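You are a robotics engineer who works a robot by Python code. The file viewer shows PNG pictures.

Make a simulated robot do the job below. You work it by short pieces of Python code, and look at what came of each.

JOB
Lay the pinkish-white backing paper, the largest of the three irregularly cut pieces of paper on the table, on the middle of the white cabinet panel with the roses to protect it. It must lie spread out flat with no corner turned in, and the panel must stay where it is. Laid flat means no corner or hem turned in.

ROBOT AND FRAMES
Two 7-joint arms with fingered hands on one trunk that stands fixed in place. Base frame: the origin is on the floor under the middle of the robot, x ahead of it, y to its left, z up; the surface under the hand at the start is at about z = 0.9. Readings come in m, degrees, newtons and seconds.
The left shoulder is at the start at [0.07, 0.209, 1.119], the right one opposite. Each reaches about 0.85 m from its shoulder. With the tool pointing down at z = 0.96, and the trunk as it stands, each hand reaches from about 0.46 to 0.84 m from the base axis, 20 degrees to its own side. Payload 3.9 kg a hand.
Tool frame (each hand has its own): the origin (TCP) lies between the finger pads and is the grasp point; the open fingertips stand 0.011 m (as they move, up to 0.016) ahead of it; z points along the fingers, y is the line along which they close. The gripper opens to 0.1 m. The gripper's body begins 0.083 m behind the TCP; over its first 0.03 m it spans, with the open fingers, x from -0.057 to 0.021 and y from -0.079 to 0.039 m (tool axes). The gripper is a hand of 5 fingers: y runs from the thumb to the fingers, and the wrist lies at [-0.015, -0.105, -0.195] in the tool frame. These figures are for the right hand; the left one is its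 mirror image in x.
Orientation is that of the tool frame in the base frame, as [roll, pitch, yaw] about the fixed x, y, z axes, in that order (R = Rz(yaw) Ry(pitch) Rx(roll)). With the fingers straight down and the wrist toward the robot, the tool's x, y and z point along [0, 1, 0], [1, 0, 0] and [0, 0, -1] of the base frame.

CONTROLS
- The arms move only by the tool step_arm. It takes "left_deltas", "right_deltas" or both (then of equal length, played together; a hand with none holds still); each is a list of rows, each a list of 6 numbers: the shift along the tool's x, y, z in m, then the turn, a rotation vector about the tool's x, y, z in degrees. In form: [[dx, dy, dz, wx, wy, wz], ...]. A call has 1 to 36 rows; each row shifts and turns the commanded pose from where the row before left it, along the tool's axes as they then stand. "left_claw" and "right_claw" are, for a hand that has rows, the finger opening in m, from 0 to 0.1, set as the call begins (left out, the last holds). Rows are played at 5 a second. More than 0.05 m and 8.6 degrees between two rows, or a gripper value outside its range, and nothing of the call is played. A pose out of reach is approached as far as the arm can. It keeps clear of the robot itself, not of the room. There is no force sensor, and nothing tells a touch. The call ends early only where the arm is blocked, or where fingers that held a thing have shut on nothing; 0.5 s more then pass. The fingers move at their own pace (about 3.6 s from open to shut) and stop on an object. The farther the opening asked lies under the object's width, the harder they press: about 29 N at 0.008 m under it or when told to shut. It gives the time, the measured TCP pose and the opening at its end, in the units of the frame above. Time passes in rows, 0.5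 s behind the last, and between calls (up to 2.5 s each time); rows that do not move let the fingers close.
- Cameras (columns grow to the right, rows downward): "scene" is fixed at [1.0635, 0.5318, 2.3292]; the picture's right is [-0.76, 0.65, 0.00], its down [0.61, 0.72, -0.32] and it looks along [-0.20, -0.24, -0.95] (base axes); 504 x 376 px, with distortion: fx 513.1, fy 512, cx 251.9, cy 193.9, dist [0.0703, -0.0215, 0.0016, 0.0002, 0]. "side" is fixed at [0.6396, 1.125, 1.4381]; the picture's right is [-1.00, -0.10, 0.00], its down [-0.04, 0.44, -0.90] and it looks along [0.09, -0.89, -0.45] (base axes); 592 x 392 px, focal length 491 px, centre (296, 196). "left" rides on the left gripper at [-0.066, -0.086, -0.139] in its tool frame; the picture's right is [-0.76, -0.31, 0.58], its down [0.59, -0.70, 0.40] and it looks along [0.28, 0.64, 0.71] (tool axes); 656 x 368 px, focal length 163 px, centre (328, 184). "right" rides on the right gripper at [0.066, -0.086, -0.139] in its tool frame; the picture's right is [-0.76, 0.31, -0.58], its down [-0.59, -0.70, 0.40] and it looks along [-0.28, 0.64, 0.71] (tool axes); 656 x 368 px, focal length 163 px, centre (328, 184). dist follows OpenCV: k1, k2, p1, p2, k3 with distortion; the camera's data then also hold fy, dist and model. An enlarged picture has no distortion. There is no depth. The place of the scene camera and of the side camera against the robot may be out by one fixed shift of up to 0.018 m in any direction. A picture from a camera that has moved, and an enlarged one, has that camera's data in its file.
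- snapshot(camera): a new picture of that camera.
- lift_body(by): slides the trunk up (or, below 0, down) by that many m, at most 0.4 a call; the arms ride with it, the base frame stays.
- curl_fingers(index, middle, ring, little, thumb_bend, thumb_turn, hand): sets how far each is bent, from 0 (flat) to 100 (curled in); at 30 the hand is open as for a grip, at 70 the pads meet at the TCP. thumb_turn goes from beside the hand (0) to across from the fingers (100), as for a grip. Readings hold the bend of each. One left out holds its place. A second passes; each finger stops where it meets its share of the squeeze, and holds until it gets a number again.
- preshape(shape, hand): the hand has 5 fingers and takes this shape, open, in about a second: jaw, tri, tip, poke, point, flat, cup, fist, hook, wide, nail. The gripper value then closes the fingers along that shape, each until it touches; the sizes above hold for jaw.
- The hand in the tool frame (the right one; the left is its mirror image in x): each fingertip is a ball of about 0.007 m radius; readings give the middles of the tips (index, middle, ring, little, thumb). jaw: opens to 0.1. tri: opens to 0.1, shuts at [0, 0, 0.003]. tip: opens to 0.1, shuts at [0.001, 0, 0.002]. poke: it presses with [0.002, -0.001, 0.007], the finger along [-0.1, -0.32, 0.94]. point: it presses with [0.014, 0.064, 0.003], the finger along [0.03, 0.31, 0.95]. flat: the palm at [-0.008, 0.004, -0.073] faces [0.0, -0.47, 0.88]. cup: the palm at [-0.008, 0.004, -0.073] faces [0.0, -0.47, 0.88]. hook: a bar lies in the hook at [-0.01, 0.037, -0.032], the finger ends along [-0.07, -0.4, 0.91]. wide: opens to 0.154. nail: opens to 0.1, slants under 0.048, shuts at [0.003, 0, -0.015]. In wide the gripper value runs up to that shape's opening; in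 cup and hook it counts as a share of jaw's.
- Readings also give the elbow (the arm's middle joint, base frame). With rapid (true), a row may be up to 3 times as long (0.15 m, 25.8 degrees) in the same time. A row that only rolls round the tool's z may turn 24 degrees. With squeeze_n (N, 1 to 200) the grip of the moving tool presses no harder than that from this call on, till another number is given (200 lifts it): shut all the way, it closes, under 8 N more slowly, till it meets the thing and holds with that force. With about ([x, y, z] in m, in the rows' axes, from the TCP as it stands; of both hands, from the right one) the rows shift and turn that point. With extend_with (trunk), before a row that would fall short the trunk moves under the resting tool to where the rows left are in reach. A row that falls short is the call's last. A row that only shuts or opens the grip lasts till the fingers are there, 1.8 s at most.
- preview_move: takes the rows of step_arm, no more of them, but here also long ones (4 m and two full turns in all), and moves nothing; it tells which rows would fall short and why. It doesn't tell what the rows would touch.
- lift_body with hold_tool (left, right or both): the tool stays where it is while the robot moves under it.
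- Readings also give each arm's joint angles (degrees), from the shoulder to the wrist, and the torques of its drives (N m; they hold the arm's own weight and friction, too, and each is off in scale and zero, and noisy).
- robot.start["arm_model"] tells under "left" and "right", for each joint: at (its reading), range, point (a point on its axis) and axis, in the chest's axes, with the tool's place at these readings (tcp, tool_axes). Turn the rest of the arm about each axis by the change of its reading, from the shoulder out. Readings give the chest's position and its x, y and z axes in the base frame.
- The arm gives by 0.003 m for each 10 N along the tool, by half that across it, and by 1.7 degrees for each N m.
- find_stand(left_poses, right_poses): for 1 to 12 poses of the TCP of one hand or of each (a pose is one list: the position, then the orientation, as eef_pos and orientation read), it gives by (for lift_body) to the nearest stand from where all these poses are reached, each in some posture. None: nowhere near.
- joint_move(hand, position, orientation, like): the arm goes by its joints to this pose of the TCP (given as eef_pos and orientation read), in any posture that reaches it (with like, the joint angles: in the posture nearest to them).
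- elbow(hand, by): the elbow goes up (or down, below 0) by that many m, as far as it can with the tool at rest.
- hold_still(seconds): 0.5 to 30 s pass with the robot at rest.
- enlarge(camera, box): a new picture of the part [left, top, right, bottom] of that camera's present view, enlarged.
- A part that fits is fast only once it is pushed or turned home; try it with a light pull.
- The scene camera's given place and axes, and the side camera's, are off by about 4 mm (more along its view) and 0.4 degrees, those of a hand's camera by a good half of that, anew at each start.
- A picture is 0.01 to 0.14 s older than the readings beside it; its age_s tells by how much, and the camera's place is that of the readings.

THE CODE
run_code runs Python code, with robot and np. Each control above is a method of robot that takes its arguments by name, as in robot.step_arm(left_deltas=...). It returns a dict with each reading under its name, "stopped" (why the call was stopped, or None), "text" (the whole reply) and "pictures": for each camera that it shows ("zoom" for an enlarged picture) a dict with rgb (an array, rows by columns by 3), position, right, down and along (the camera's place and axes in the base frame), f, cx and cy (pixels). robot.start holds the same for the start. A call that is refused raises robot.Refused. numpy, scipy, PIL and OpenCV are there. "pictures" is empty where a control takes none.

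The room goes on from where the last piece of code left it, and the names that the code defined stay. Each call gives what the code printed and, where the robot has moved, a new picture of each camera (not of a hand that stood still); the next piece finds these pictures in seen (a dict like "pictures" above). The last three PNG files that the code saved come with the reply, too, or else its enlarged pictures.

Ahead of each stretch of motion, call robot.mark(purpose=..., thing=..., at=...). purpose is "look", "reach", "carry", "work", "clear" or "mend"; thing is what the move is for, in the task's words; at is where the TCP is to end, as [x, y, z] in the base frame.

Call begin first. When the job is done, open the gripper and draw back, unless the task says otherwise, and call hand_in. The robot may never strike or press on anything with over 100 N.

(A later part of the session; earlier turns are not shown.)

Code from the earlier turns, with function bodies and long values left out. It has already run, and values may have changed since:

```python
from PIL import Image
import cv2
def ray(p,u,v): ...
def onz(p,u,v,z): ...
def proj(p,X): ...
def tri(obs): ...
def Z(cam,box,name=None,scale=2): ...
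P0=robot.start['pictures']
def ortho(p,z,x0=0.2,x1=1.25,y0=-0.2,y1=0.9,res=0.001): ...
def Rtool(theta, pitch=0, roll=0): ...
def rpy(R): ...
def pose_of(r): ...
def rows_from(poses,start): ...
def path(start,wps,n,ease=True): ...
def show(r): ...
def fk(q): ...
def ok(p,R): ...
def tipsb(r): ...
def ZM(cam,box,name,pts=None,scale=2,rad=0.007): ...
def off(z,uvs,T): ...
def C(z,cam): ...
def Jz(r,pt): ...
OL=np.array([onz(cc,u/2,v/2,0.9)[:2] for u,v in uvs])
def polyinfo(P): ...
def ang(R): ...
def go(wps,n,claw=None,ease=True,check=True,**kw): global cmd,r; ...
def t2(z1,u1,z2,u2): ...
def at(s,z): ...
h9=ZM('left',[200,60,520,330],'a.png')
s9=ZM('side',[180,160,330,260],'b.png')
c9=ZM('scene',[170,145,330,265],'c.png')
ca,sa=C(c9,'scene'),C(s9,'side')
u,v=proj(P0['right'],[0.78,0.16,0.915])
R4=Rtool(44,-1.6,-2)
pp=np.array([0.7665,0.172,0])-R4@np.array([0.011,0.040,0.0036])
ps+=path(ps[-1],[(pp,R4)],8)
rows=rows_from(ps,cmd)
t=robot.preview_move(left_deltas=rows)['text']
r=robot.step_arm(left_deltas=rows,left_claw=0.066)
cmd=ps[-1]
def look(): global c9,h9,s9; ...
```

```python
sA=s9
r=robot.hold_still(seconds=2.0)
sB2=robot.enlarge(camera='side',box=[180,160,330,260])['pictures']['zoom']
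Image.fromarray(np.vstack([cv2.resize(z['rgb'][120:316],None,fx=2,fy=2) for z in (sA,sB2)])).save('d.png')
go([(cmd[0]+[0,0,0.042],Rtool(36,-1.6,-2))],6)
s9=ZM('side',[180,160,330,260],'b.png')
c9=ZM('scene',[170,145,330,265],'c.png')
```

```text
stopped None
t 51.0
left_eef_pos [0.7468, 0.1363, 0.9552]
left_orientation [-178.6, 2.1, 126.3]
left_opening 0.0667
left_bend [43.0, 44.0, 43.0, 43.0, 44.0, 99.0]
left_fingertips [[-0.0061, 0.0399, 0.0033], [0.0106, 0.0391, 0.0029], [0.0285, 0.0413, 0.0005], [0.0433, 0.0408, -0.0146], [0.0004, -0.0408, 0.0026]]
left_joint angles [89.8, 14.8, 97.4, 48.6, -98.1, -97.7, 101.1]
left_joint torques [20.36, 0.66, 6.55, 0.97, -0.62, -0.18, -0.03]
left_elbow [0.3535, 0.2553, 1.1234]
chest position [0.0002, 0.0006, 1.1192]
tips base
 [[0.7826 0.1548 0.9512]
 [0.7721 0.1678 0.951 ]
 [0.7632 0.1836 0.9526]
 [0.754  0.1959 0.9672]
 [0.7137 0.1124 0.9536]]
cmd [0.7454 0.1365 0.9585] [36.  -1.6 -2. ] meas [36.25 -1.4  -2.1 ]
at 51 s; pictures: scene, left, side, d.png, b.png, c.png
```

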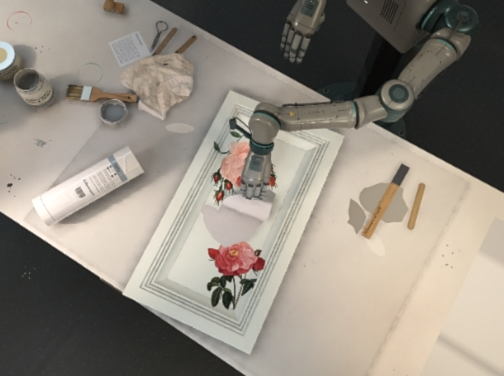

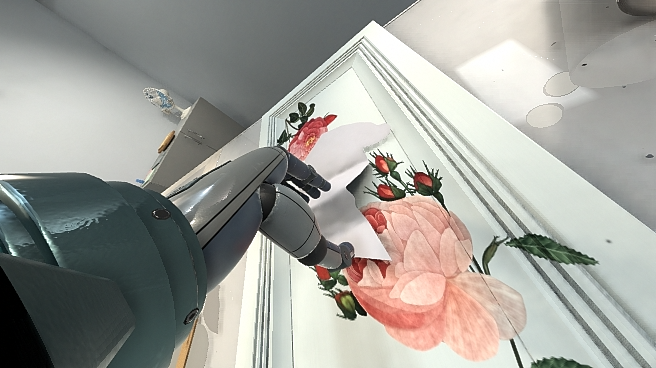

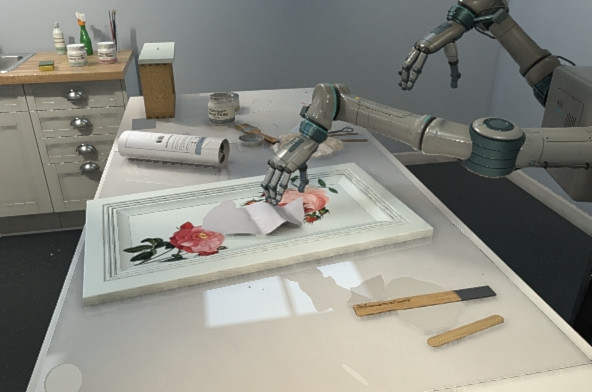

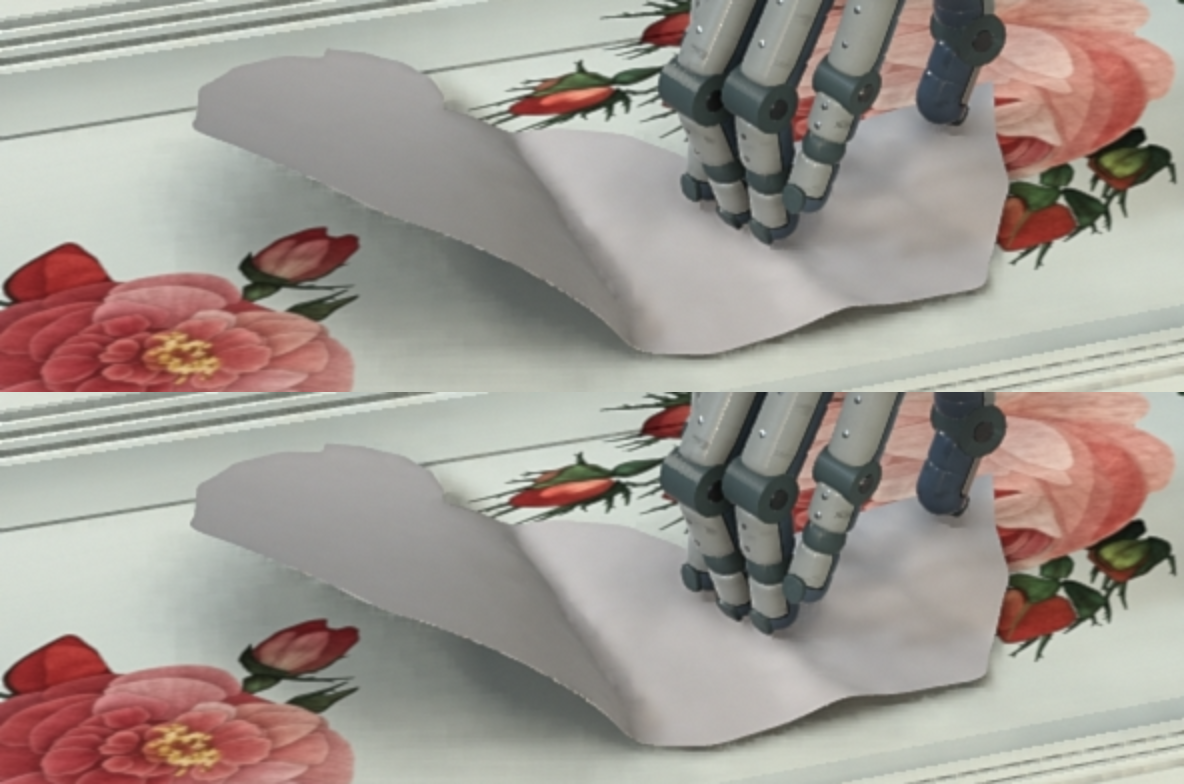

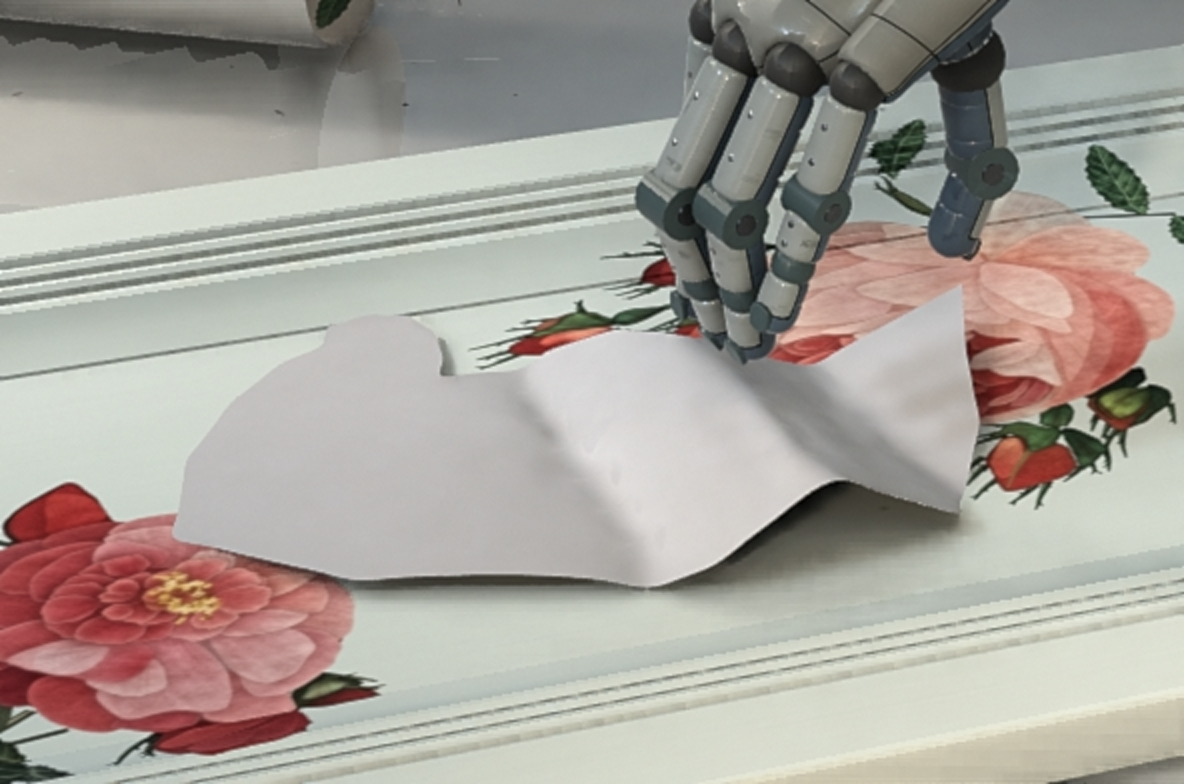

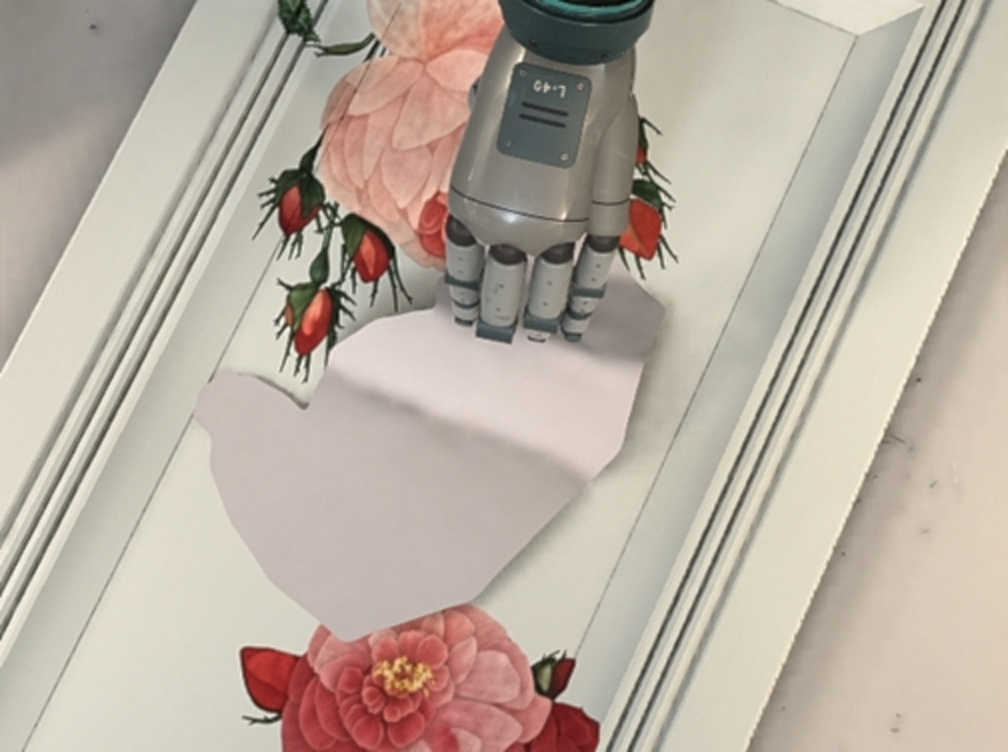

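```python
ca,sa=C(c9,'scene'),C(s9,'side')
for n,u1,u2 in [('farc',(346,641),(174,539)),('c2',(473,599),(360,580)),('valleyL',(590,479),(648,587)),('c3',(621,449),(712,562)),('ridgeL',(646,357),(838,481)),('cornerL',(663,311),(959,514)),('notch',(305,409),(443,376))]:
    print(n,t2(ca,u1,sa,u2))
h9=ZM('left',[260,100,460,290],'a.png')
s10=ZM('side',[222,186,312,246],'b.png')
u,v=proj(P0['right'],[0.78,0.16,0.915])
q9=ZM('right',[int(u-55),int(v-31),int(u+55),int(v+31)],'c.png')
```

```text
farc (array([0.9178, 0.2279, 0.907 ]), [0.0005, 0.0005])
c2 (array([0.8613, 0.2502, 0.9102]), [0.0004, 0.0004])
valleyL (array([0.7844, 0.2415, 0.9074]), [0.0, 0.0])
c3 (array([0.7665, 0.2417, 0.9165]), [0.0004, 0.0004])
ridgeL (array([0.7338, 0.2194, 0.9311]), [0.0018, 0.0018])
cornerL (array([0.7054, 0.2025, 0.9116]), [0.0014, 0.0014])
notch (array([0.8632, 0.1319, 0.9097]), [0.0, 0.0])
at 51 s; pictures: a.png, b.png, c.png
```

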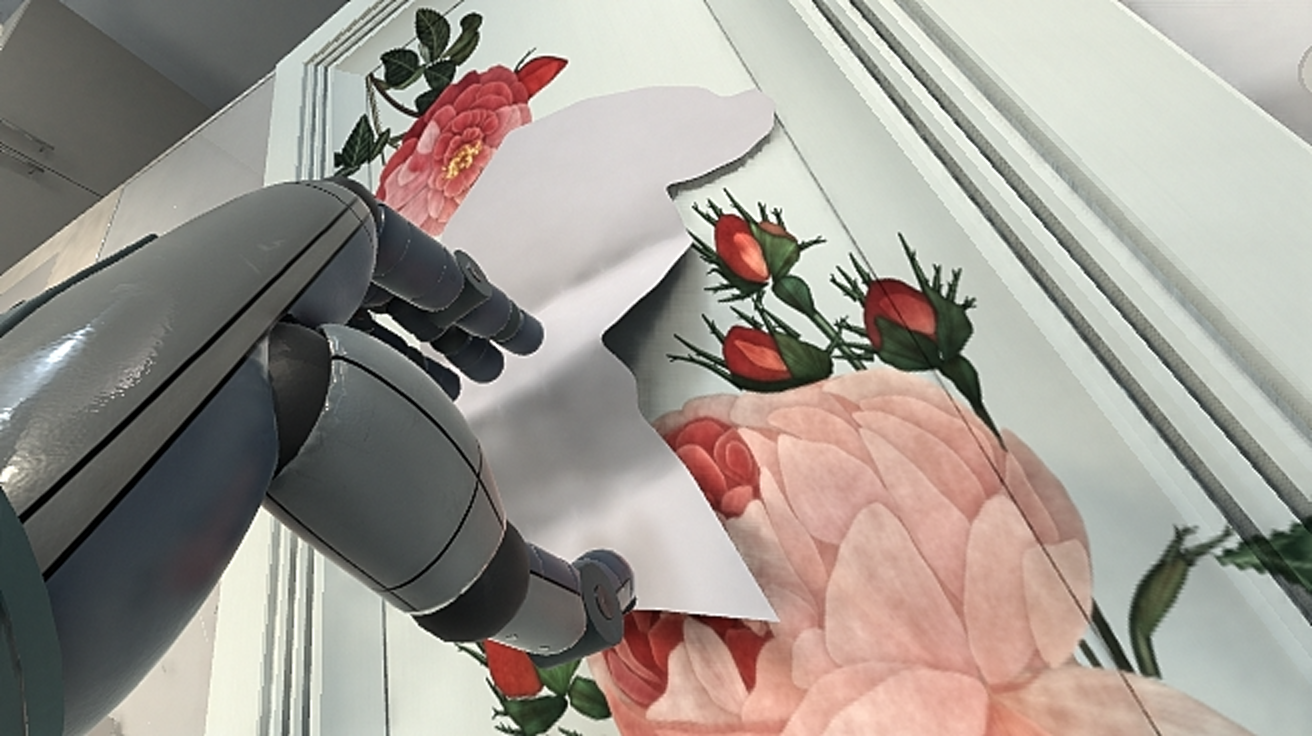

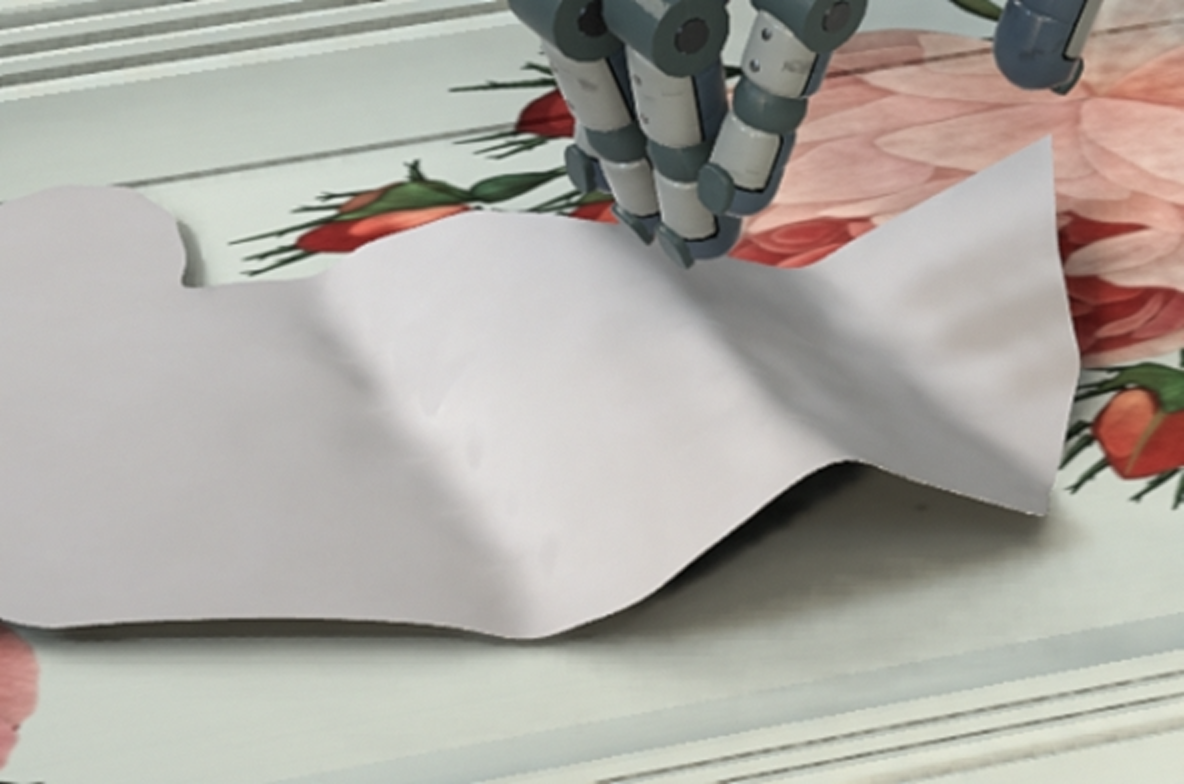

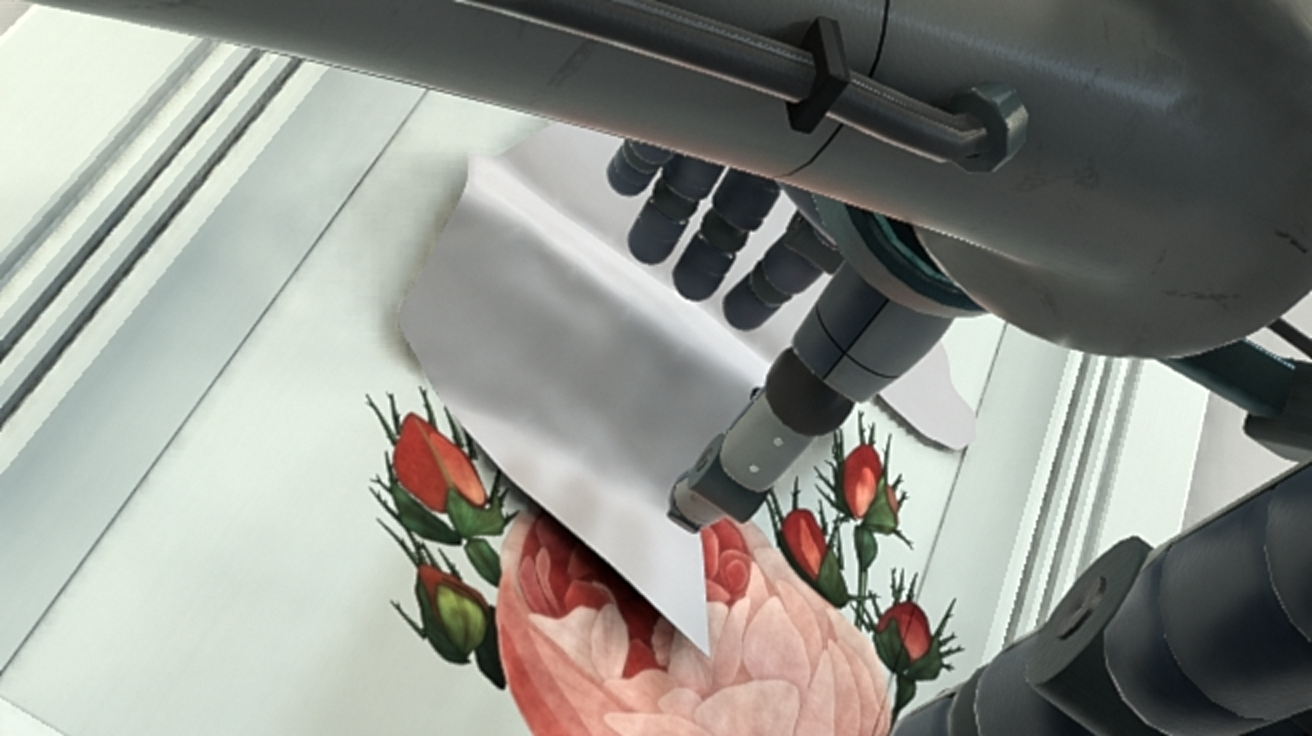

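```python
import time
from scipy.optimize import least_squares
OL[0]=[0.6221,0.5018]
d_=np.array([np.cos(np.radians(18)),np.sin(np.radians(18))]);n_=np.array([-d_[1],d_[0]])
Q=np.stack([(OL-OL[0])@d_,(OL-OL[0])@n_],1)
def width(s):
    ys=np.arange(-0.12,0.16,0.001)
    return 0.001*sum(cv2.pointPolygonTest((Q*1000).astype(np.float32),(float(s*1000),float(y*1000)),False)>=0 for y in ys)
Ltot=Q[:,0].max();print(Ltot,Q)
class Beam:
    def __init__(b,ky,H,h=0.006,Lg=0.11):
        b.N=int(round(Ltot/h));b.h=Ltot/b.N;b.s=np.arange(b.N+1)*b.h
        b.w=np.array([max(width(s),0.005) for s in b.s]);b.ky=ky;b.H=H;b.g=1/Lg**3
        b.q=np.zeros(b.N+2);b.kp=np.zeros(b.N-1)
        b.T=np.tril(np.ones((b.N+1,b.N)),-1);b.D=np.zeros((b.N-1,b.N+2));i=np.arange(b.N-1);b.D[i,i+2]=-1/b.h;b.D[i,i+3]=1/b.h
    def xz(b,q=None):
        q=b.q if q is None else q
        return q[0]+b.T@np.cos(q[2:])*b.h,q[1]+b.T@np.sin(q[2:])*b.h
    def E(b,q,pins,q0,hess=True):
        x,z=b.xz(q);K=3e8
        e=b.D@q-b.kp;al=b.H*b.kp;tr=e-al;dp=np.sign(tr)*np.maximum(abs(tr)-b.ky,0)/(1+b.H)
        W=b.w[1:-1]*b.h
        En=np.sum(W*(0.5*(e-dp)**2+b.ky*abs(dp)+0.5*b.H*(b.kp+dp)**2))+b.g*b.h*b.w@z+0.5*K*np.sum(np.minimum(z,0)**2)+0.5*1e-2*np.sum((q-q0)**2)
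        fx=np.zeros_like(x);fz=b.g*b.h*b.w+K*np.minimum(z,0);kxx=np.zeros_like(x);kzz=K*(z<0)*1.0;kxz=np.zeros_like(x)
        for i,px in pins:
            En+=0.5*K*z[i]**2;fz[i]+=K*z[i];kzz[i]+=K
            if px is not None:
                En+=0.5*K*(x[i]-px)**2;fx[i]+=K*(x[i]-px);kxx[i]+=K
                dx=x-px;dz=z-0.007;dd=np.hypot(dx,dz)+1e-12;pen=np.minimum(dd-0.007,0)
                En+=0.5*K*np.sum(pen**2);fx+=K*pen*dx/dd;fz+=K*pen*dz/dd;a_=K*(pen<0)/dd**2;kxx+=a_*dx*dx;kzz+=a_*dz*dz;kxz+=a_*dx*dz
        if not hess: return En,dp
        Jx=np.hstack([np.ones((b.N+1,1)),np.zeros((b.N+1,1)),-b.T*np.sin(q[2:])*b.h]);Jz_=np.hstack([np.zeros((b.N+1,1)),np.ones((b.N+1,1)),b.T*np.cos(q[2:])*b.h])
        g=b.D.T@(W*(e-dp))+Jx.T@fx+Jz_.T@fz+1e-2*(q-q0)
        Hs=b.D.T@((W*np.where(dp!=0,0.15,1))[:,None]*b.D)+Jx.T@(kxx[:,None]*Jx)+Jz_.T@(kzz[:,None]*Jz_)+Jx.T@(kxz[:,None]*Jz_)+Jz_.T@(kxz[:,None]*Jx)+np.diag([1e2,1e2]+[1e-1]*b.N)
        return En,g,Hs
    def solve(b,pins,it=120,plastic=True):
        q=b.q.copy();q0=q.copy()
        for k in range(it):
            En,g,Hs=b.E(q,pins,q0);st=-np.linalg.solve(Hs,g);t=min(1,0.2/max(abs(st).max(),1e-9))
            while t>1e-6 and b.E(q+t*st,pins,q0,False)[0]>En: t*=0.4
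            q+=t*st
            if abs(st).max()<2e-5: break
        b.q=q
        if plastic: b.kp=b.kp+b.E(q,pins,q0,False)[1]
    def idx(b,s): return int(round(s/b.h))
    def press(b,ss): b.solve([(b.idx(s),None) for s in ss],400)
    def rel(b):
        b.q[2:]=np.r_[0,np.cumsum(b.kp*b.h)];b.q[2:]-=b.q[2:].mean();b.q[1]=0;b.q[1]=-b.xz()[1].min();b.solve([],400,False)
    def pinch(b,s0,s1,gap,back=0.012):
        i,j=b.idx(s0),b.idx(s1);b.press([s0,s1]);x,z=b.xz();L=(j-i)*b.h;c=(x[i]+x[j])/2
        b.q[2+i:2+j]=0.55*np.sin(2*np.pi*(np.arange(j-i)+0.5)/(j-i))
        for gp in np.r_[np.arange(L-0.009,gap,-0.004),gap]: b.solve([(i,c-gp/2),(j,c+gp/2)])
        b.peak=b.xz()
        for gp in np.arange(gap,L-back,0.004): b.solve([(i,c-gp/2),(j,c+gp/2)])
def draw(curves,name,cols=4):
    rows_=len(curves);im=np.full((rows_*110,cols*330,3),255,np.uint8)
    for a_,row in enumerate(curves):
        for c_,(lab,(x,z)) in enumerate(row):
            p=np.stack([c_*330+15+(x-x.min())*1200,a_*110+100-z*1200],1).astype(np.int32)
            cv2.line(im,(c_*330,a_*110+100),(c_*330+320,a_*110+100),(200,200,200));cv2.polylines(im,[p],False,(200,0,0),1,cv2.LINE_AA)
            cv2.putText(im,lab+' h=%.1f'%(z.max()*1000),(c_*330+5,a_*110+14),0,0.42,(0,0,0),1)
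    Image.fromarray(im).save(name)
t0=time.time();out=[];BS={}
for ky,H,h in [(40,0.05,0.012),(55,0.05,0.012),(70,0.05,0.012),(55,0.05,0.007),(80,0.05,0.007),(50,0.25,0.007),(35,0.25,0.012)]:
    b_=Beam(ky,H,h);b_.pinch(0.034,0.150,0.018,0.016);row=[('ky%d H%.2f h%.3f'%(ky,H,h),b_.peak)]
    b_.rel();row.append(('rel',b_.xz()));b_.press([0.018,b_.s[np.argmin(b_.kp)+1]]);row.append(('press',b_.xz()));b_.rel();row.append(('rel',b_.xz()));out.append(row);BS[(ky,H,h)]=b_
    print(ky,H,h,np.round(np.degrees(b_.kp*b_.h)).astype(int),round(time.time()-t0))
draw(out,'a.png')
```

```text
0.25719395574639636 [[ 0.      0.    ]
 [ 0.0238  0.0719]
 [ 0.0477  0.1104]
 [ 0.1297  0.1164]
 [ 0.2198  0.0779]
 [ 0.2572  0.0306]
 [ 0.2434 -0.013 ]
 [ 0.2232 -0.0389]
 [ 0.2052 -0.0564]
 [ 0.19   -0.0634]
 [ 0.1838 -0.0748]
 [ 0.1722 -0.0777]
 [ 0.1609 -0.0699]
 [ 0.1572 -0.0551]
 [ 0.1622 -0.0271]
 [ 0.1312 -0.0279]
 [ 0.1096 -0.0088]
 [ 0.0959  0.0142]
 [ 0.0786  0.0081]
 [ 0.0697  0.0128]]
40 0.05 0.012 [  0   0  31  27   0   0 -13 -47   0   0   0  19   0   0   0   0   0   0
   0   0] 0
55 0.05 0.012 [  0   0  21   7   0   0 -30 -38   0   0   0  12   0   0   0   0   0   0
   0   0] 1
70 0.05 0.012 [  0   0  11   0   0   0 -45 -28   0   0   0   4   0   0   0   0   0   0
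   0   0] 1
55 0.05 0.007 [  0   0   0   0   7  36   0   0   0   0   0   0 -11 -33   0   0   0   0
   0   0   0   7   0   0   0   0   0   0   0   0   0   0   0   0   0   0] 2
80 0.05 0.007 [  0   0   0   0   0  26   0   0   0   0   0   0 -30 -15   0   0   0   0
   0   0   0   0   0   0   0   0   0   0   0   0   0   0   0   0   0   0] 2
50 0.25 0.007 [  0   0   0   0   8  26   0   0   0   0   0 -10  -8 -30   0   0   0   0
   0   0   8   8   0   0   0   0   0   0   0   0   0   0   0   0   0   0] 2
35 0.25 0.012 [  0   0  24  18   0   0 -11 -36   0   0   0  29   0   0   0   0   0   0
   0   0] 3
at 51 s; pictures: a.png
```

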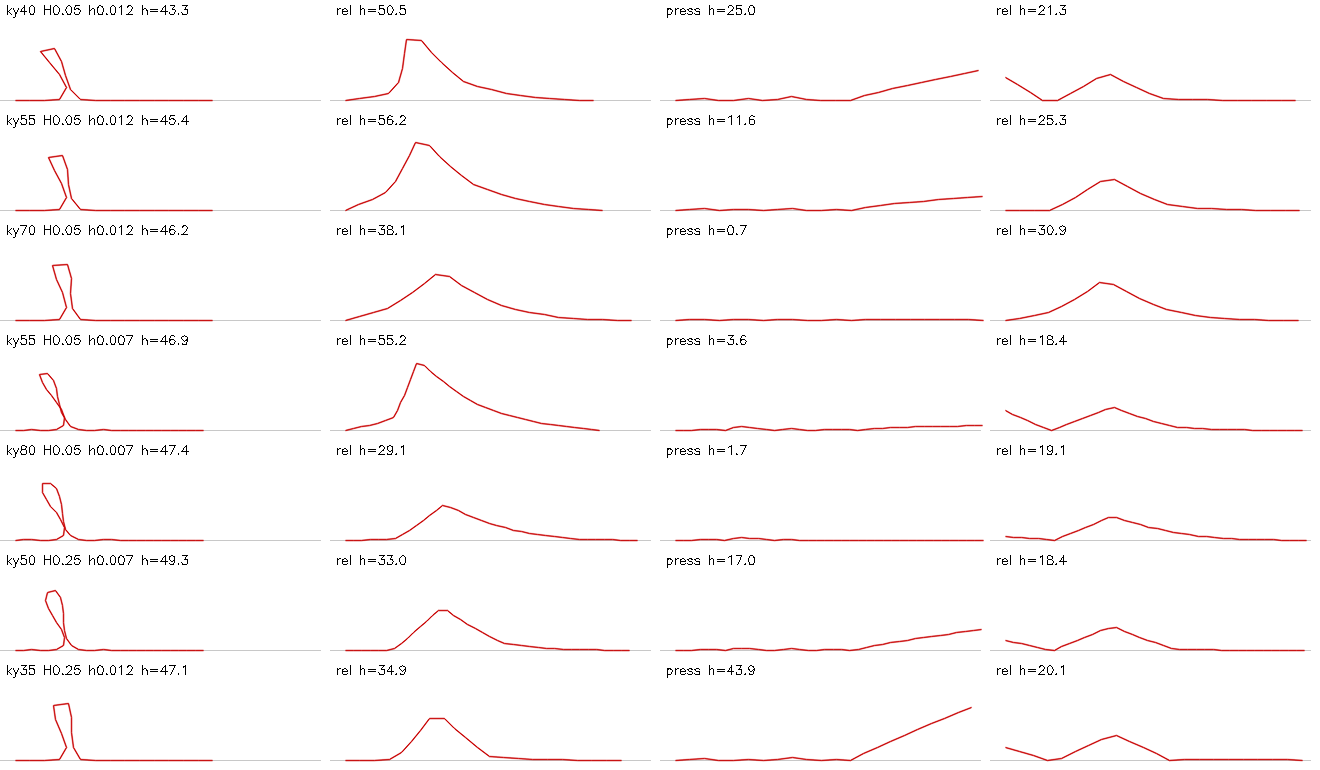

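```python
import copy
fam=[]
for ky,H,h in [(35,0.25,0.012),(30,0.35,0.007),(33,0.3,0.009),(25,0.4,0.010)]:
    b_=Beam(ky,H,h);b_.pinch(0.034,0.150,0.018,0.014);b_.rel();h0=b_.xz()[1].max()
    b_.press([0.018,b_.s[np.argmin(b_.kp)+1]]);h1_=b_.xz()[1].max();b_.rel();fam.append(b_)
    print(ky,H,h,round(h0,3),round(h1_,3),round(b_.xz()[1].max(),3),round(b_.xz()[1][0],3),[(round(s*1000),int(k)) for s,k in zip(b_.s[1:-1],np.round(np.degrees(b_.kp*b_.h))) if k!=0])
t0=time.time();res=[]
def sm(b_):
    k=np.degrees(b_.kp*b_.h);s=b_.s[1:-1]
    return [int(k[(s>=lo)&(s<hi)].sum()) for lo,hi in [(0,0.06),(0.06,0.118),(0.118,0.17),(0.17,0.3)]]
for s0 in (0.07,0.082):
  for L in (0.10,0.115,0.135):
    for sh_ in (0.02,0.035,0.05,0.065):
        hs=[];ks=[]
        for b0 in fam[:3]:
            b_=copy.deepcopy(b0);b_.pinch(s0,s0+L,L-sh_,0.01);b_.rel();z=b_.xz()[1];hs.append((round(z[b_.s>0.045].max()*1000),round(z[0]*1000)));ks.append(sm(b_))
        print(s0,L,sh_,hs,ks)
print(time.time()-t0)
```

```text
35 0.25 0.012 0.035 0.044 0.02 0.01 [(37, 24), (49, 18), (86, -11), (98, -36), (147, 29)]
30 0.35 0.007 0.03 0.043 0.016 0.004 [(35, 10), (42, 9), (49, 10), (76, -1), (83, -13), (90, -4), (97, -10), (104, -12), (139, 1), (146, 16), (153, 13)]
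33 0.3 0.009 0.033 0.039 0.017 0.006 [(35, 15), (44, 17), (80, -10), (89, -8), (98, -22), (142, 11), (151, 17)]
25 0.4 0.01 0.03 0.05 0.015 0.001 [(30, 10), (40, 13), (69, -2), (79, -15), (89, -4), (99, -15), (138, 12), (148, 22)]
0.07 0.1 0.02 [(14, 24), (13, 16), (12, 18)] [[41, -17, 29, 0], [29, -19, 29, 0], [31, -18, 28, 0]]
0.07 0.1 0.035 [(18, 23), (16, 19), (16, 19)] [[41, -39, 29, 0], [29, -15, 16, 0], [31, -31, 28, 0]]
0.07 0.1 0.05 [(26, 21), (20, 20), (21, 21)] [[41, -26, -4, 0], [29, -10, 2, 0], [31, -33, 15, 0]]
0.07 0.1 0.065 [(31, 20), (23, 21), (24, 21)] [[41, -15, -24, 2], [29, 0, 1, 0], [31, -23, 7, 0]]
0.07 0.115 0.02 [(15, 21), (13, 18), (11, 19)] [[41, -21, 29, 0], [29, -13, 22, 0], [31, -17, 28, 0]]
0.07 0.115 0.035 [(18, 22), (15, 21), (14, 21)] [[41, -37, 29, 0], [29, -3, 3, 0], [31, -15, 13, 0]]
0.07 0.115 0.05 [(22, 24), (21, 23), (19, 21)] [[41, -19, -3, 0], [29, 7, -16, 0], [31, -8, -2, 0]]
0.07 0.115 0.065 [(29, 23), (27, 21), (25, 21)] [[41, -6, -27, 0], [29, 16, -36, 10], [31, 0, -23, 7]]
0.07 0.135 0.02 [(14, 24), (13, 16), (11, 19)] [[41, -17, 29, 0], [29, -18, 29, 0], [31, -15, 28, 0]]
0.07 0.135 0.035 [(16, 26), (13, 20), (11, 22)] [[41, -25, 19, 0], [29, -1, 10, 0], [31, -3, 12, 0]]
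0.07 0.135 0.05 [(18, 28), (16, 25), (14, 23)] [[41, -15, -3, 0], [29, 7, -13, 1], [31, 2, -10, 2]]
0.07 0.135 0.065 [(24, 25), (23, 20), (20, 21)] [[41, -10, -26, 10], [29, 13, -34, 11], [31, 6, -31, 12]]
0.082 0.1 0.02 [(12, 23), (10, 18), (10, 21)] [[41, -7, 1, 0], [29, 4, 2, 0], [31, 0, 0, 0]]
0.082 0.1 0.035 [(15, 28), (14, 20), (16, 21)] [[41, 18, -28, 0], [29, 19, -25, 0], [31, 11, -23, 2]]
0.082 0.1 0.05 [(21, 28), (20, 20), (22, 21)] [[41, 33, -58, 5], [29, 31, -52, 13], [31, 22, -46, 14]]
0.082 0.1 0.065 [(27, 28), (24, 20), (28, 21)] [[41, 46, -87, 18], [29, 40, -69, 23], [31, 34, -66, 20]]
0.082 0.115 0.02 [(11, 23), (8, 19), (9, 20)] [[41, -7, 9, 0], [29, 3, 8, 0], [31, -2, 12, 0]]
0.082 0.115 0.035 [(11, 27), (12, 20), (12, 21)] [[41, 12, -17, 0], [29, 14, -23, 4], [31, 7, -14, 1]]
0.082 0.115 0.05 [(18, 28), (19, 20), (19, 21)] [[41, 23, -49, 10], [29, 23, -47, 16], [31, 15, -37, 13]]
0.082 0.115 0.065 [(24, 28), (24, 20), (25, 21)] [[41, 31, -69, 22], [29, 32, -66, 23], [31, 26, -57, 19]]
0.082 0.135 0.02 [(7, 26), (4, 20), (6, 20)] [[41, -7, 15, 0], [29, -4, 3, 0], [31, -5, 12, 0]]
0.082 0.135 0.035 [(6, 27), (9, 20), (6, 21)] [[41, 0, -7, 3], [29, 4, -15, 7], [31, 1, -9, 6]]
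0.082 0.135 0.05 [(13, 27), (16, 20), (14, 21)] [[41, 10, -21, 11], [29, 13, -29, 14], [31, 8, -24, 13]]
0.082 0.135 0.065 [(19, 27), (22, 20), (20, 21)] [[41, 18, -34, 18], [29, 20, -43, 19], [31, 17, -40, 17]]
27.821528434753418
at 51 s; pictures: none, as the robot has not moved
```

```python
def pinch_nat(b,s0,s1,sh_,log=None):
    i,j=b.idx(s0),b.idx(s1);b.press([s0,s1]);x,z=b.xz();L=(j-i)*b.h;c=(x[i]+x[j])/2
    for k,gp in enumerate(np.r_[np.arange(L-0.001,L-sh_,-0.002),L-sh_]):
        b.solve([(i,c-gp/2),(j,c+gp/2)],300)
        if log is not None and k in(1,4): log.append(('sh%.0f'%((L-gp)*1000),b.xz()))
    b.peak=b.xz()
    for gp in np.arange(L-sh_,L-0.006,0.004): b.solve([(i,c-gp/2),(j,c+gp/2)])
    b.rel()
out=[]
for b0 in (fam[0],fam[2]):
  for s0,L,sh_ in [(0.084,0.115,0.026),(0.096,0.115,0.022)]:
    b_=copy.deepcopy(b0);lg=[];pinch_nat(b_,s0,s0+L,sh_,lg);out.append(lg+[('peak',b_.peak),(str(sm(b_)),b_.xz())])
for b0 in (fam[0],fam[2]):
    b_=copy.deepcopy(b0);lg=[];pinch_nat(b_,0.01,0.105,0.015,lg);out.append(lg+[('peak',b_.peak),(str(sm(b_)),b_.xz())])
draw(out,'a.png')
flat=[]
for b0 in fam[:3]:
    b_=copy.deepcopy(b0);b_.pinch(0.084,0.199,0.09,0.01);b_.rel();flat.append(b_);print(sm(b_))
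for nm,F in (('first',fam[:3]),('second',flat)):
 for s0 in (0.008,0.018):
  for s1 in (0.075,0.095,0.11):
    for sh_ in (0.010,0.016,0.024):
        hs=[];ks=[]
        for b0 in F:
            b_=copy.deepcopy(b0);pinch_nat(b_,s0,s1,sh_);z=b_.xz()[1];hs.append((round(z[b_.s>0.03].max()*1000),round(z[0]*1000)));ks.append(sm(b_)[:2])
        print(nm,s0,s1,sh_,hs,ks)
```

```text
[41, 1, 3, 0]
[29, 10, -19, 4]
[31, 1, 3, 0]
first 0.008 0.075 0.01 [(22, 0), (20, 0), (21, 0)] [[5, -46], [-3, -36], [-14, -39]]
first 0.008 0.075 0.016 [(25, 0), (21, 0), (19, 0)] [[-2, -69], [-11, -29], [-13, -39]]
first 0.008 0.075 0.024 [(26, 0), (23, 0), (18, 4)] [[6, -80], [-23, -20], [7, -35]]
first 0.008 0.095 0.01 [(34, 11), (15, 0), (32, 9)] [[41, -23], [1, -25], [31, -13]]
first 0.008 0.095 0.016 [(39, 8), (14, 0), (26, 2)] [[41, -25], [-4, -17], [24, -13]]
first 0.008 0.095 0.024 [(39, 2), (17, 0), (24, 0)] [[35, -24], [-9, -9], [5, -6]]
first 0.008 0.11 0.01 [(24, 14), (30, 8), (24, 9)] [[41, -23], [29, -19], [31, -18]]
first 0.008 0.11 0.016 [(24, 11), (32, 3), (27, 6)] [[41, -29], [30, -16], [37, -18]]
first 0.008 0.11 0.024 [(21, 5), (29, 1), (25, 2)] [[41, -39], [18, -14], [23, -13]]
first 0.018 0.075 0.01 [(22, 0), (20, 0), (28, 0)] [[5, -46], [-16, -20], [-51, -22]]
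first 0.018 0.075 0.016 [(25, 0), (21, 0), (31, 0)] [[-2, -69], [-26, -12], [-72, 0]]
first 0.018 0.075 0.024 [(26, 0), (18, 0), (28, 0)] [[6, -80], [-32, -2], [-70, 13]]
first 0.018 0.095 0.01 [(34, 11), (23, 1), (31, 8)] [[41, -23], [21, -25], [31, -16]]
first 0.018 0.095 0.016 [(39, 8), (21, 0), (27, 1)] [[41, -25], [13, -20], [21, -18]]
first 0.018 0.095 0.024 [(39, 2), (19, 0), (24, 1)] [[35, -24], [6, -18], [13, -11]]
first 0.018 0.11 0.01 [(24, 14), (30, 8), (24, 9)] [[41, -23], [29, -19], [31, -18]]
first 0.018 0.11 0.016 [(24, 11), (30, 3), (25, 4)] [[41, -29], [29, -27], [31, -26]]
first 0.018 0.11 0.024 [(21, 5), (30, 1), (26, 2)] [[41, -39], [33, -32], [34, -30]]
second 0.008 0.075 0.01 [(10, 5), (9, 0), (9, 0)] [[5, 1], [-3, 10], [-14, 1]]
second 0.008 0.075 0.016 [(12, 0), (10, 0), (9, 5)] [[-2, -22], [-10, 16], [-12, 1]]
second 0.008 0.075 0.024 [(17, 0), (13, 0), (9, 18)] [[10, -40], [-20, 24], [7, 5]]
second 0.008 0.095 0.01 [(10, 8), (9, 1), (8, 4)] [[41, -25], [9, 7], [20, 3]]
second 0.008 0.095 0.016 [(10, 2), (8, 1), (8, 1)] [[28, -15], [0, 7], [2, 3]]
second 0.008 0.095 0.024 [(12, 2), (8, 2), (12, 0)] [[25, -8], [-6, 13], [-12, 11]]
second 0.008 0.11 0.01 [(12, 8), (10, 1), (9, 3)] [[41, -30], [10, 10], [18, -5]]
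second 0.008 0.11 0.016 [(12, 4), (8, 1), (9, 1)] [[37, -31], [0, 10], [2, 0]]
second 0.008 0.11 0.024 [(14, 2), (7, 2), (12, 0)] [[33, -25], [-4, 14], [-10, 6]]
second 0.018 0.075 0.01 [(10, 5), (9, 0), (14, 0)] [[5, 1], [-16, 24], [-51, 18]]
second 0.018 0.075 0.016 [(12, 0), (10, 0), (18, 0)] [[-2, -22], [-26, 32], [-66, 36]]
second 0.018 0.075 0.024 [(17, 0), (11, 2), (17, 0)] [[10, -40], [-31, 42], [-68, 49]]
second 0.018 0.095 0.01 [(10, 8), (9, 4), (8, 5)] [[41, -25], [11, -2], [12, -3]]
second 0.018 0.095 0.016 [(10, 2), (7, 4), (8, 3)] [[28, -15], [9, 1], [9, 2]]
second 0.018 0.095 0.024 [(12, 2), (11, 3), (12, 2)] [[25, -8], [6, 0], [0, 6]]
second 0.018 0.11 0.01 [(12, 8), (8, 6), (9, 6)] [[41, -30], [15, -4], [16, -9]]
second 0.018 0.11 0.016 [(12, 4), (8, 4), (9, 3)] [[37, -31], [18, -6], [13, -5]]
second 0.018 0.11 0.024 [(14, 2), (10, 3), (12, 2)] [[33, -25], [19, -11], [7, -4]]
at 51 s; pictures: a.png
```

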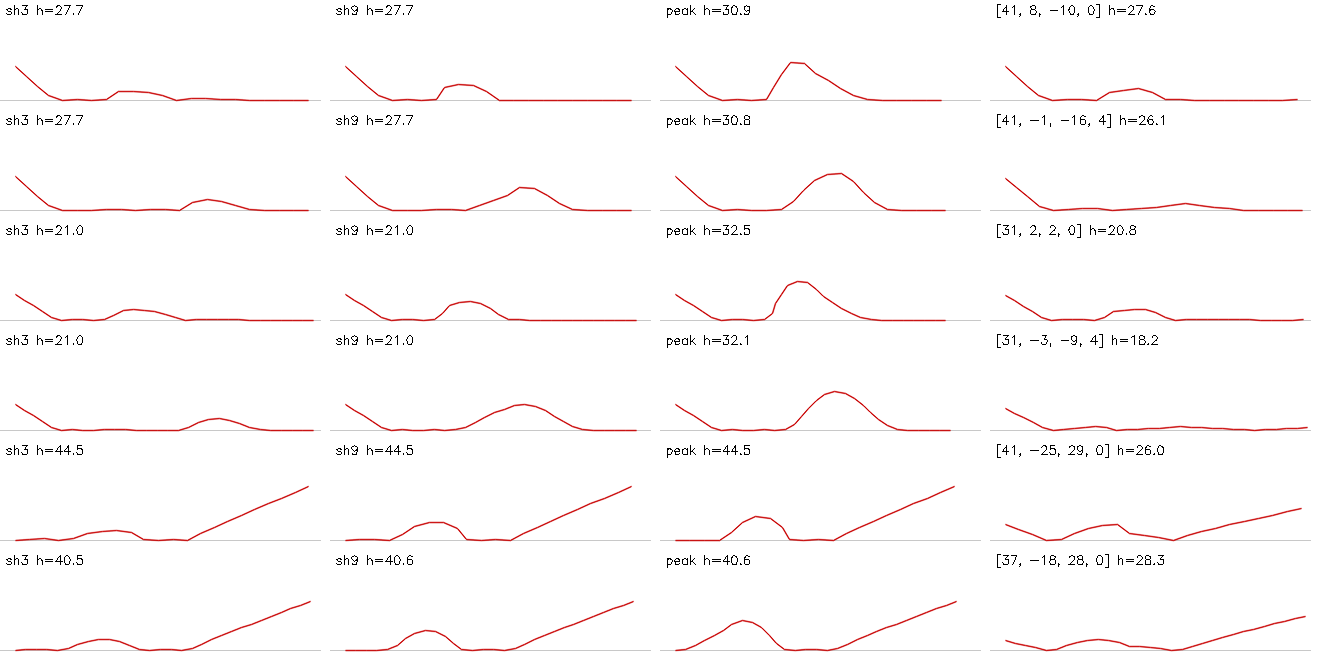

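```python
def run(ps,claw=None,**kw):
    global cmd,r
    rows=rows_from(ps,cmd);t=robot.preview_move(left_deltas=rows)['text']
    assert t.startswith('every row'),t
    if claw is not None: kw['left_claw']=claw
    r=robot.step_arm(left_deltas=rows,**kw);cmd=ps[-1];show(r);print('cmd',cmd[0],ang(cmd[1]),'meas',ang(pose_of(r)[1]))
    if r['stopped']: cmd=pose_of(r)
R5=Rtool(42,-3.5,-2)
q=np.array([0.7454,0.1375,0.9195]);B=np.array([-0.046,-0.019,0])
robot.mark(purpose='mend',thing='pinkish-white backing paper',at=list(q+B))
ps=path(cmd,[(q,R5)],5);ps+=path(ps[-1],[(q+B,R5)],6)
run(ps)
assert not r['stopped']
R6=Rtool(22,-0.3,4)
robot.mark(purpose='mend',thing='pinkish-white backing paper',at=[0.774,0.173,0.916])
ps=path(cmd,[(q+B+[0,0,0.04],R5)],4)
run(ps)
go([(np.array([0.774,0.173,0.955]),R6)],8,claw=0.1)
s9=ZM('side',[200,160,350,260],'b.png')
h9=ZM('left',[230,90,500,350],'a.png')
c9=ZM('scene',[170,135,330,255],'c.png')
```

```text
stopped None
t 53.6
left_eef_pos [0.7008, 0.1177, 0.9186]
left_orientation [-177.3, 2.0, 131.9]
left_opening 0.0578
left_bend [48.0, 43.0, 48.0, 49.0, 48.0, 100.0]
left_fingertips [[-0.0058, 0.0348, 0.0045], [0.0114, 0.0411, 0.0031], [0.0281, 0.0335, 0.0013], [0.0432, 0.0364, -0.0126], [-0.0002, -0.0329, 0.0026]]
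left_joint angles [85.0, 19.8, 97.8, 63.7, -96.6, -107.5, 119.6]
left_joint torques [15.9, -0.44, 6.54, 0.72, 0.38, -0.17, -0.11]
left_elbow [0.3494, 0.28, 1.1013]
chest position [-0.001, -0.0, 1.123]
tips base
 [[0.7305 0.1363 0.9127]
 [0.7238 0.1534 0.9132]
 [0.707  0.1608 0.9147]
 [0.6992 0.1748 0.928 ]
 [0.6764 0.0955 0.9176]]
cmd [0.6994 0.1185 0.9195] [42.  -3.5 -2. ] meas [41.81 -2.7  -2.  ]
stopped None
t 55.0
left_eef_pos [0.6992, 0.1172, 0.9565]
left_orientation [-176.7, 1.9, 132.0]
left_opening 0.0653
left_bend [44.0, 44.0, 44.0, 44.0, 43.0, 100.0]
left_fingertips [[-0.0061, 0.0405, 0.0043], [0.0107, 0.0403, 0.0028], [0.0276, 0.0394, 0.0013], [0.0433, 0.0413, -0.0153], [-0.0005, -0.04, 0.0033]]
left_joint angles [88.5, 19.6, 99.3, 63.3, -92.1, -112.0, 119.6]
left_joint torques [19.2, 0.52, 7.5, 1.19, -0.57, -0.23, -0.02]
left_elbow [0.3517, 0.2817, 1.1169]
chest position [-0.0002, 0.0008, 1.1191]
tips base
 [[0.7333 0.1394 0.9501]
 [0.7219 0.1518 0.951 ]
 [0.71   0.1639 0.952 ]
 [0.7013 0.1779 0.968 ]
 [0.6697 0.09   0.9555]]
cmd [0.6994 0.1185 0.9595] [42.  -3.5 -2. ] meas [41.89 -3.3  -1.9 ]
stopped None
t 57.1
left_eef_pos [0.7733, 0.172, 0.9523]
left_orientation [-179.6, -4.3, 112.0]
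left_opening 0.098
left_bend [32.0, 30.0, 30.0, 30.0, 31.0, 98.0]
left_fingertips [[-0.0059, 0.0548, -0.0001], [0.0108, 0.0576, 0.0025], [0.0275, 0.0578, -0.0003], [0.0423, 0.0547, -0.0211], [0.0001, -0.0576, 0.0027]]
left_joint angles [90.2, 12.5, 97.4, 36.5, -100.6, -85.4, 72.7]
left_joint torques [20.28, 0.36, 4.99, 1.14, -0.64, 0.0, 0.0]
left_elbow [0.3595, 0.2425, 1.1235]
chest position [-0.0, 0.0007, 1.1191]
tips base
 [[0.8263 0.1871 0.9516]
 [0.8226 0.2038 0.9502]
 [0.8166 0.2191 0.9543]
 [0.8089 0.2302 0.9761]
 [0.7198 0.1507 0.95  ]]
cmd [0.774 0.173 0.955] [22.  -0.3  4. ] meas [22.03 -0.4   4.3 ]
at 57 s; pictures: scene, left, side, b.png, a.png, c.png
```

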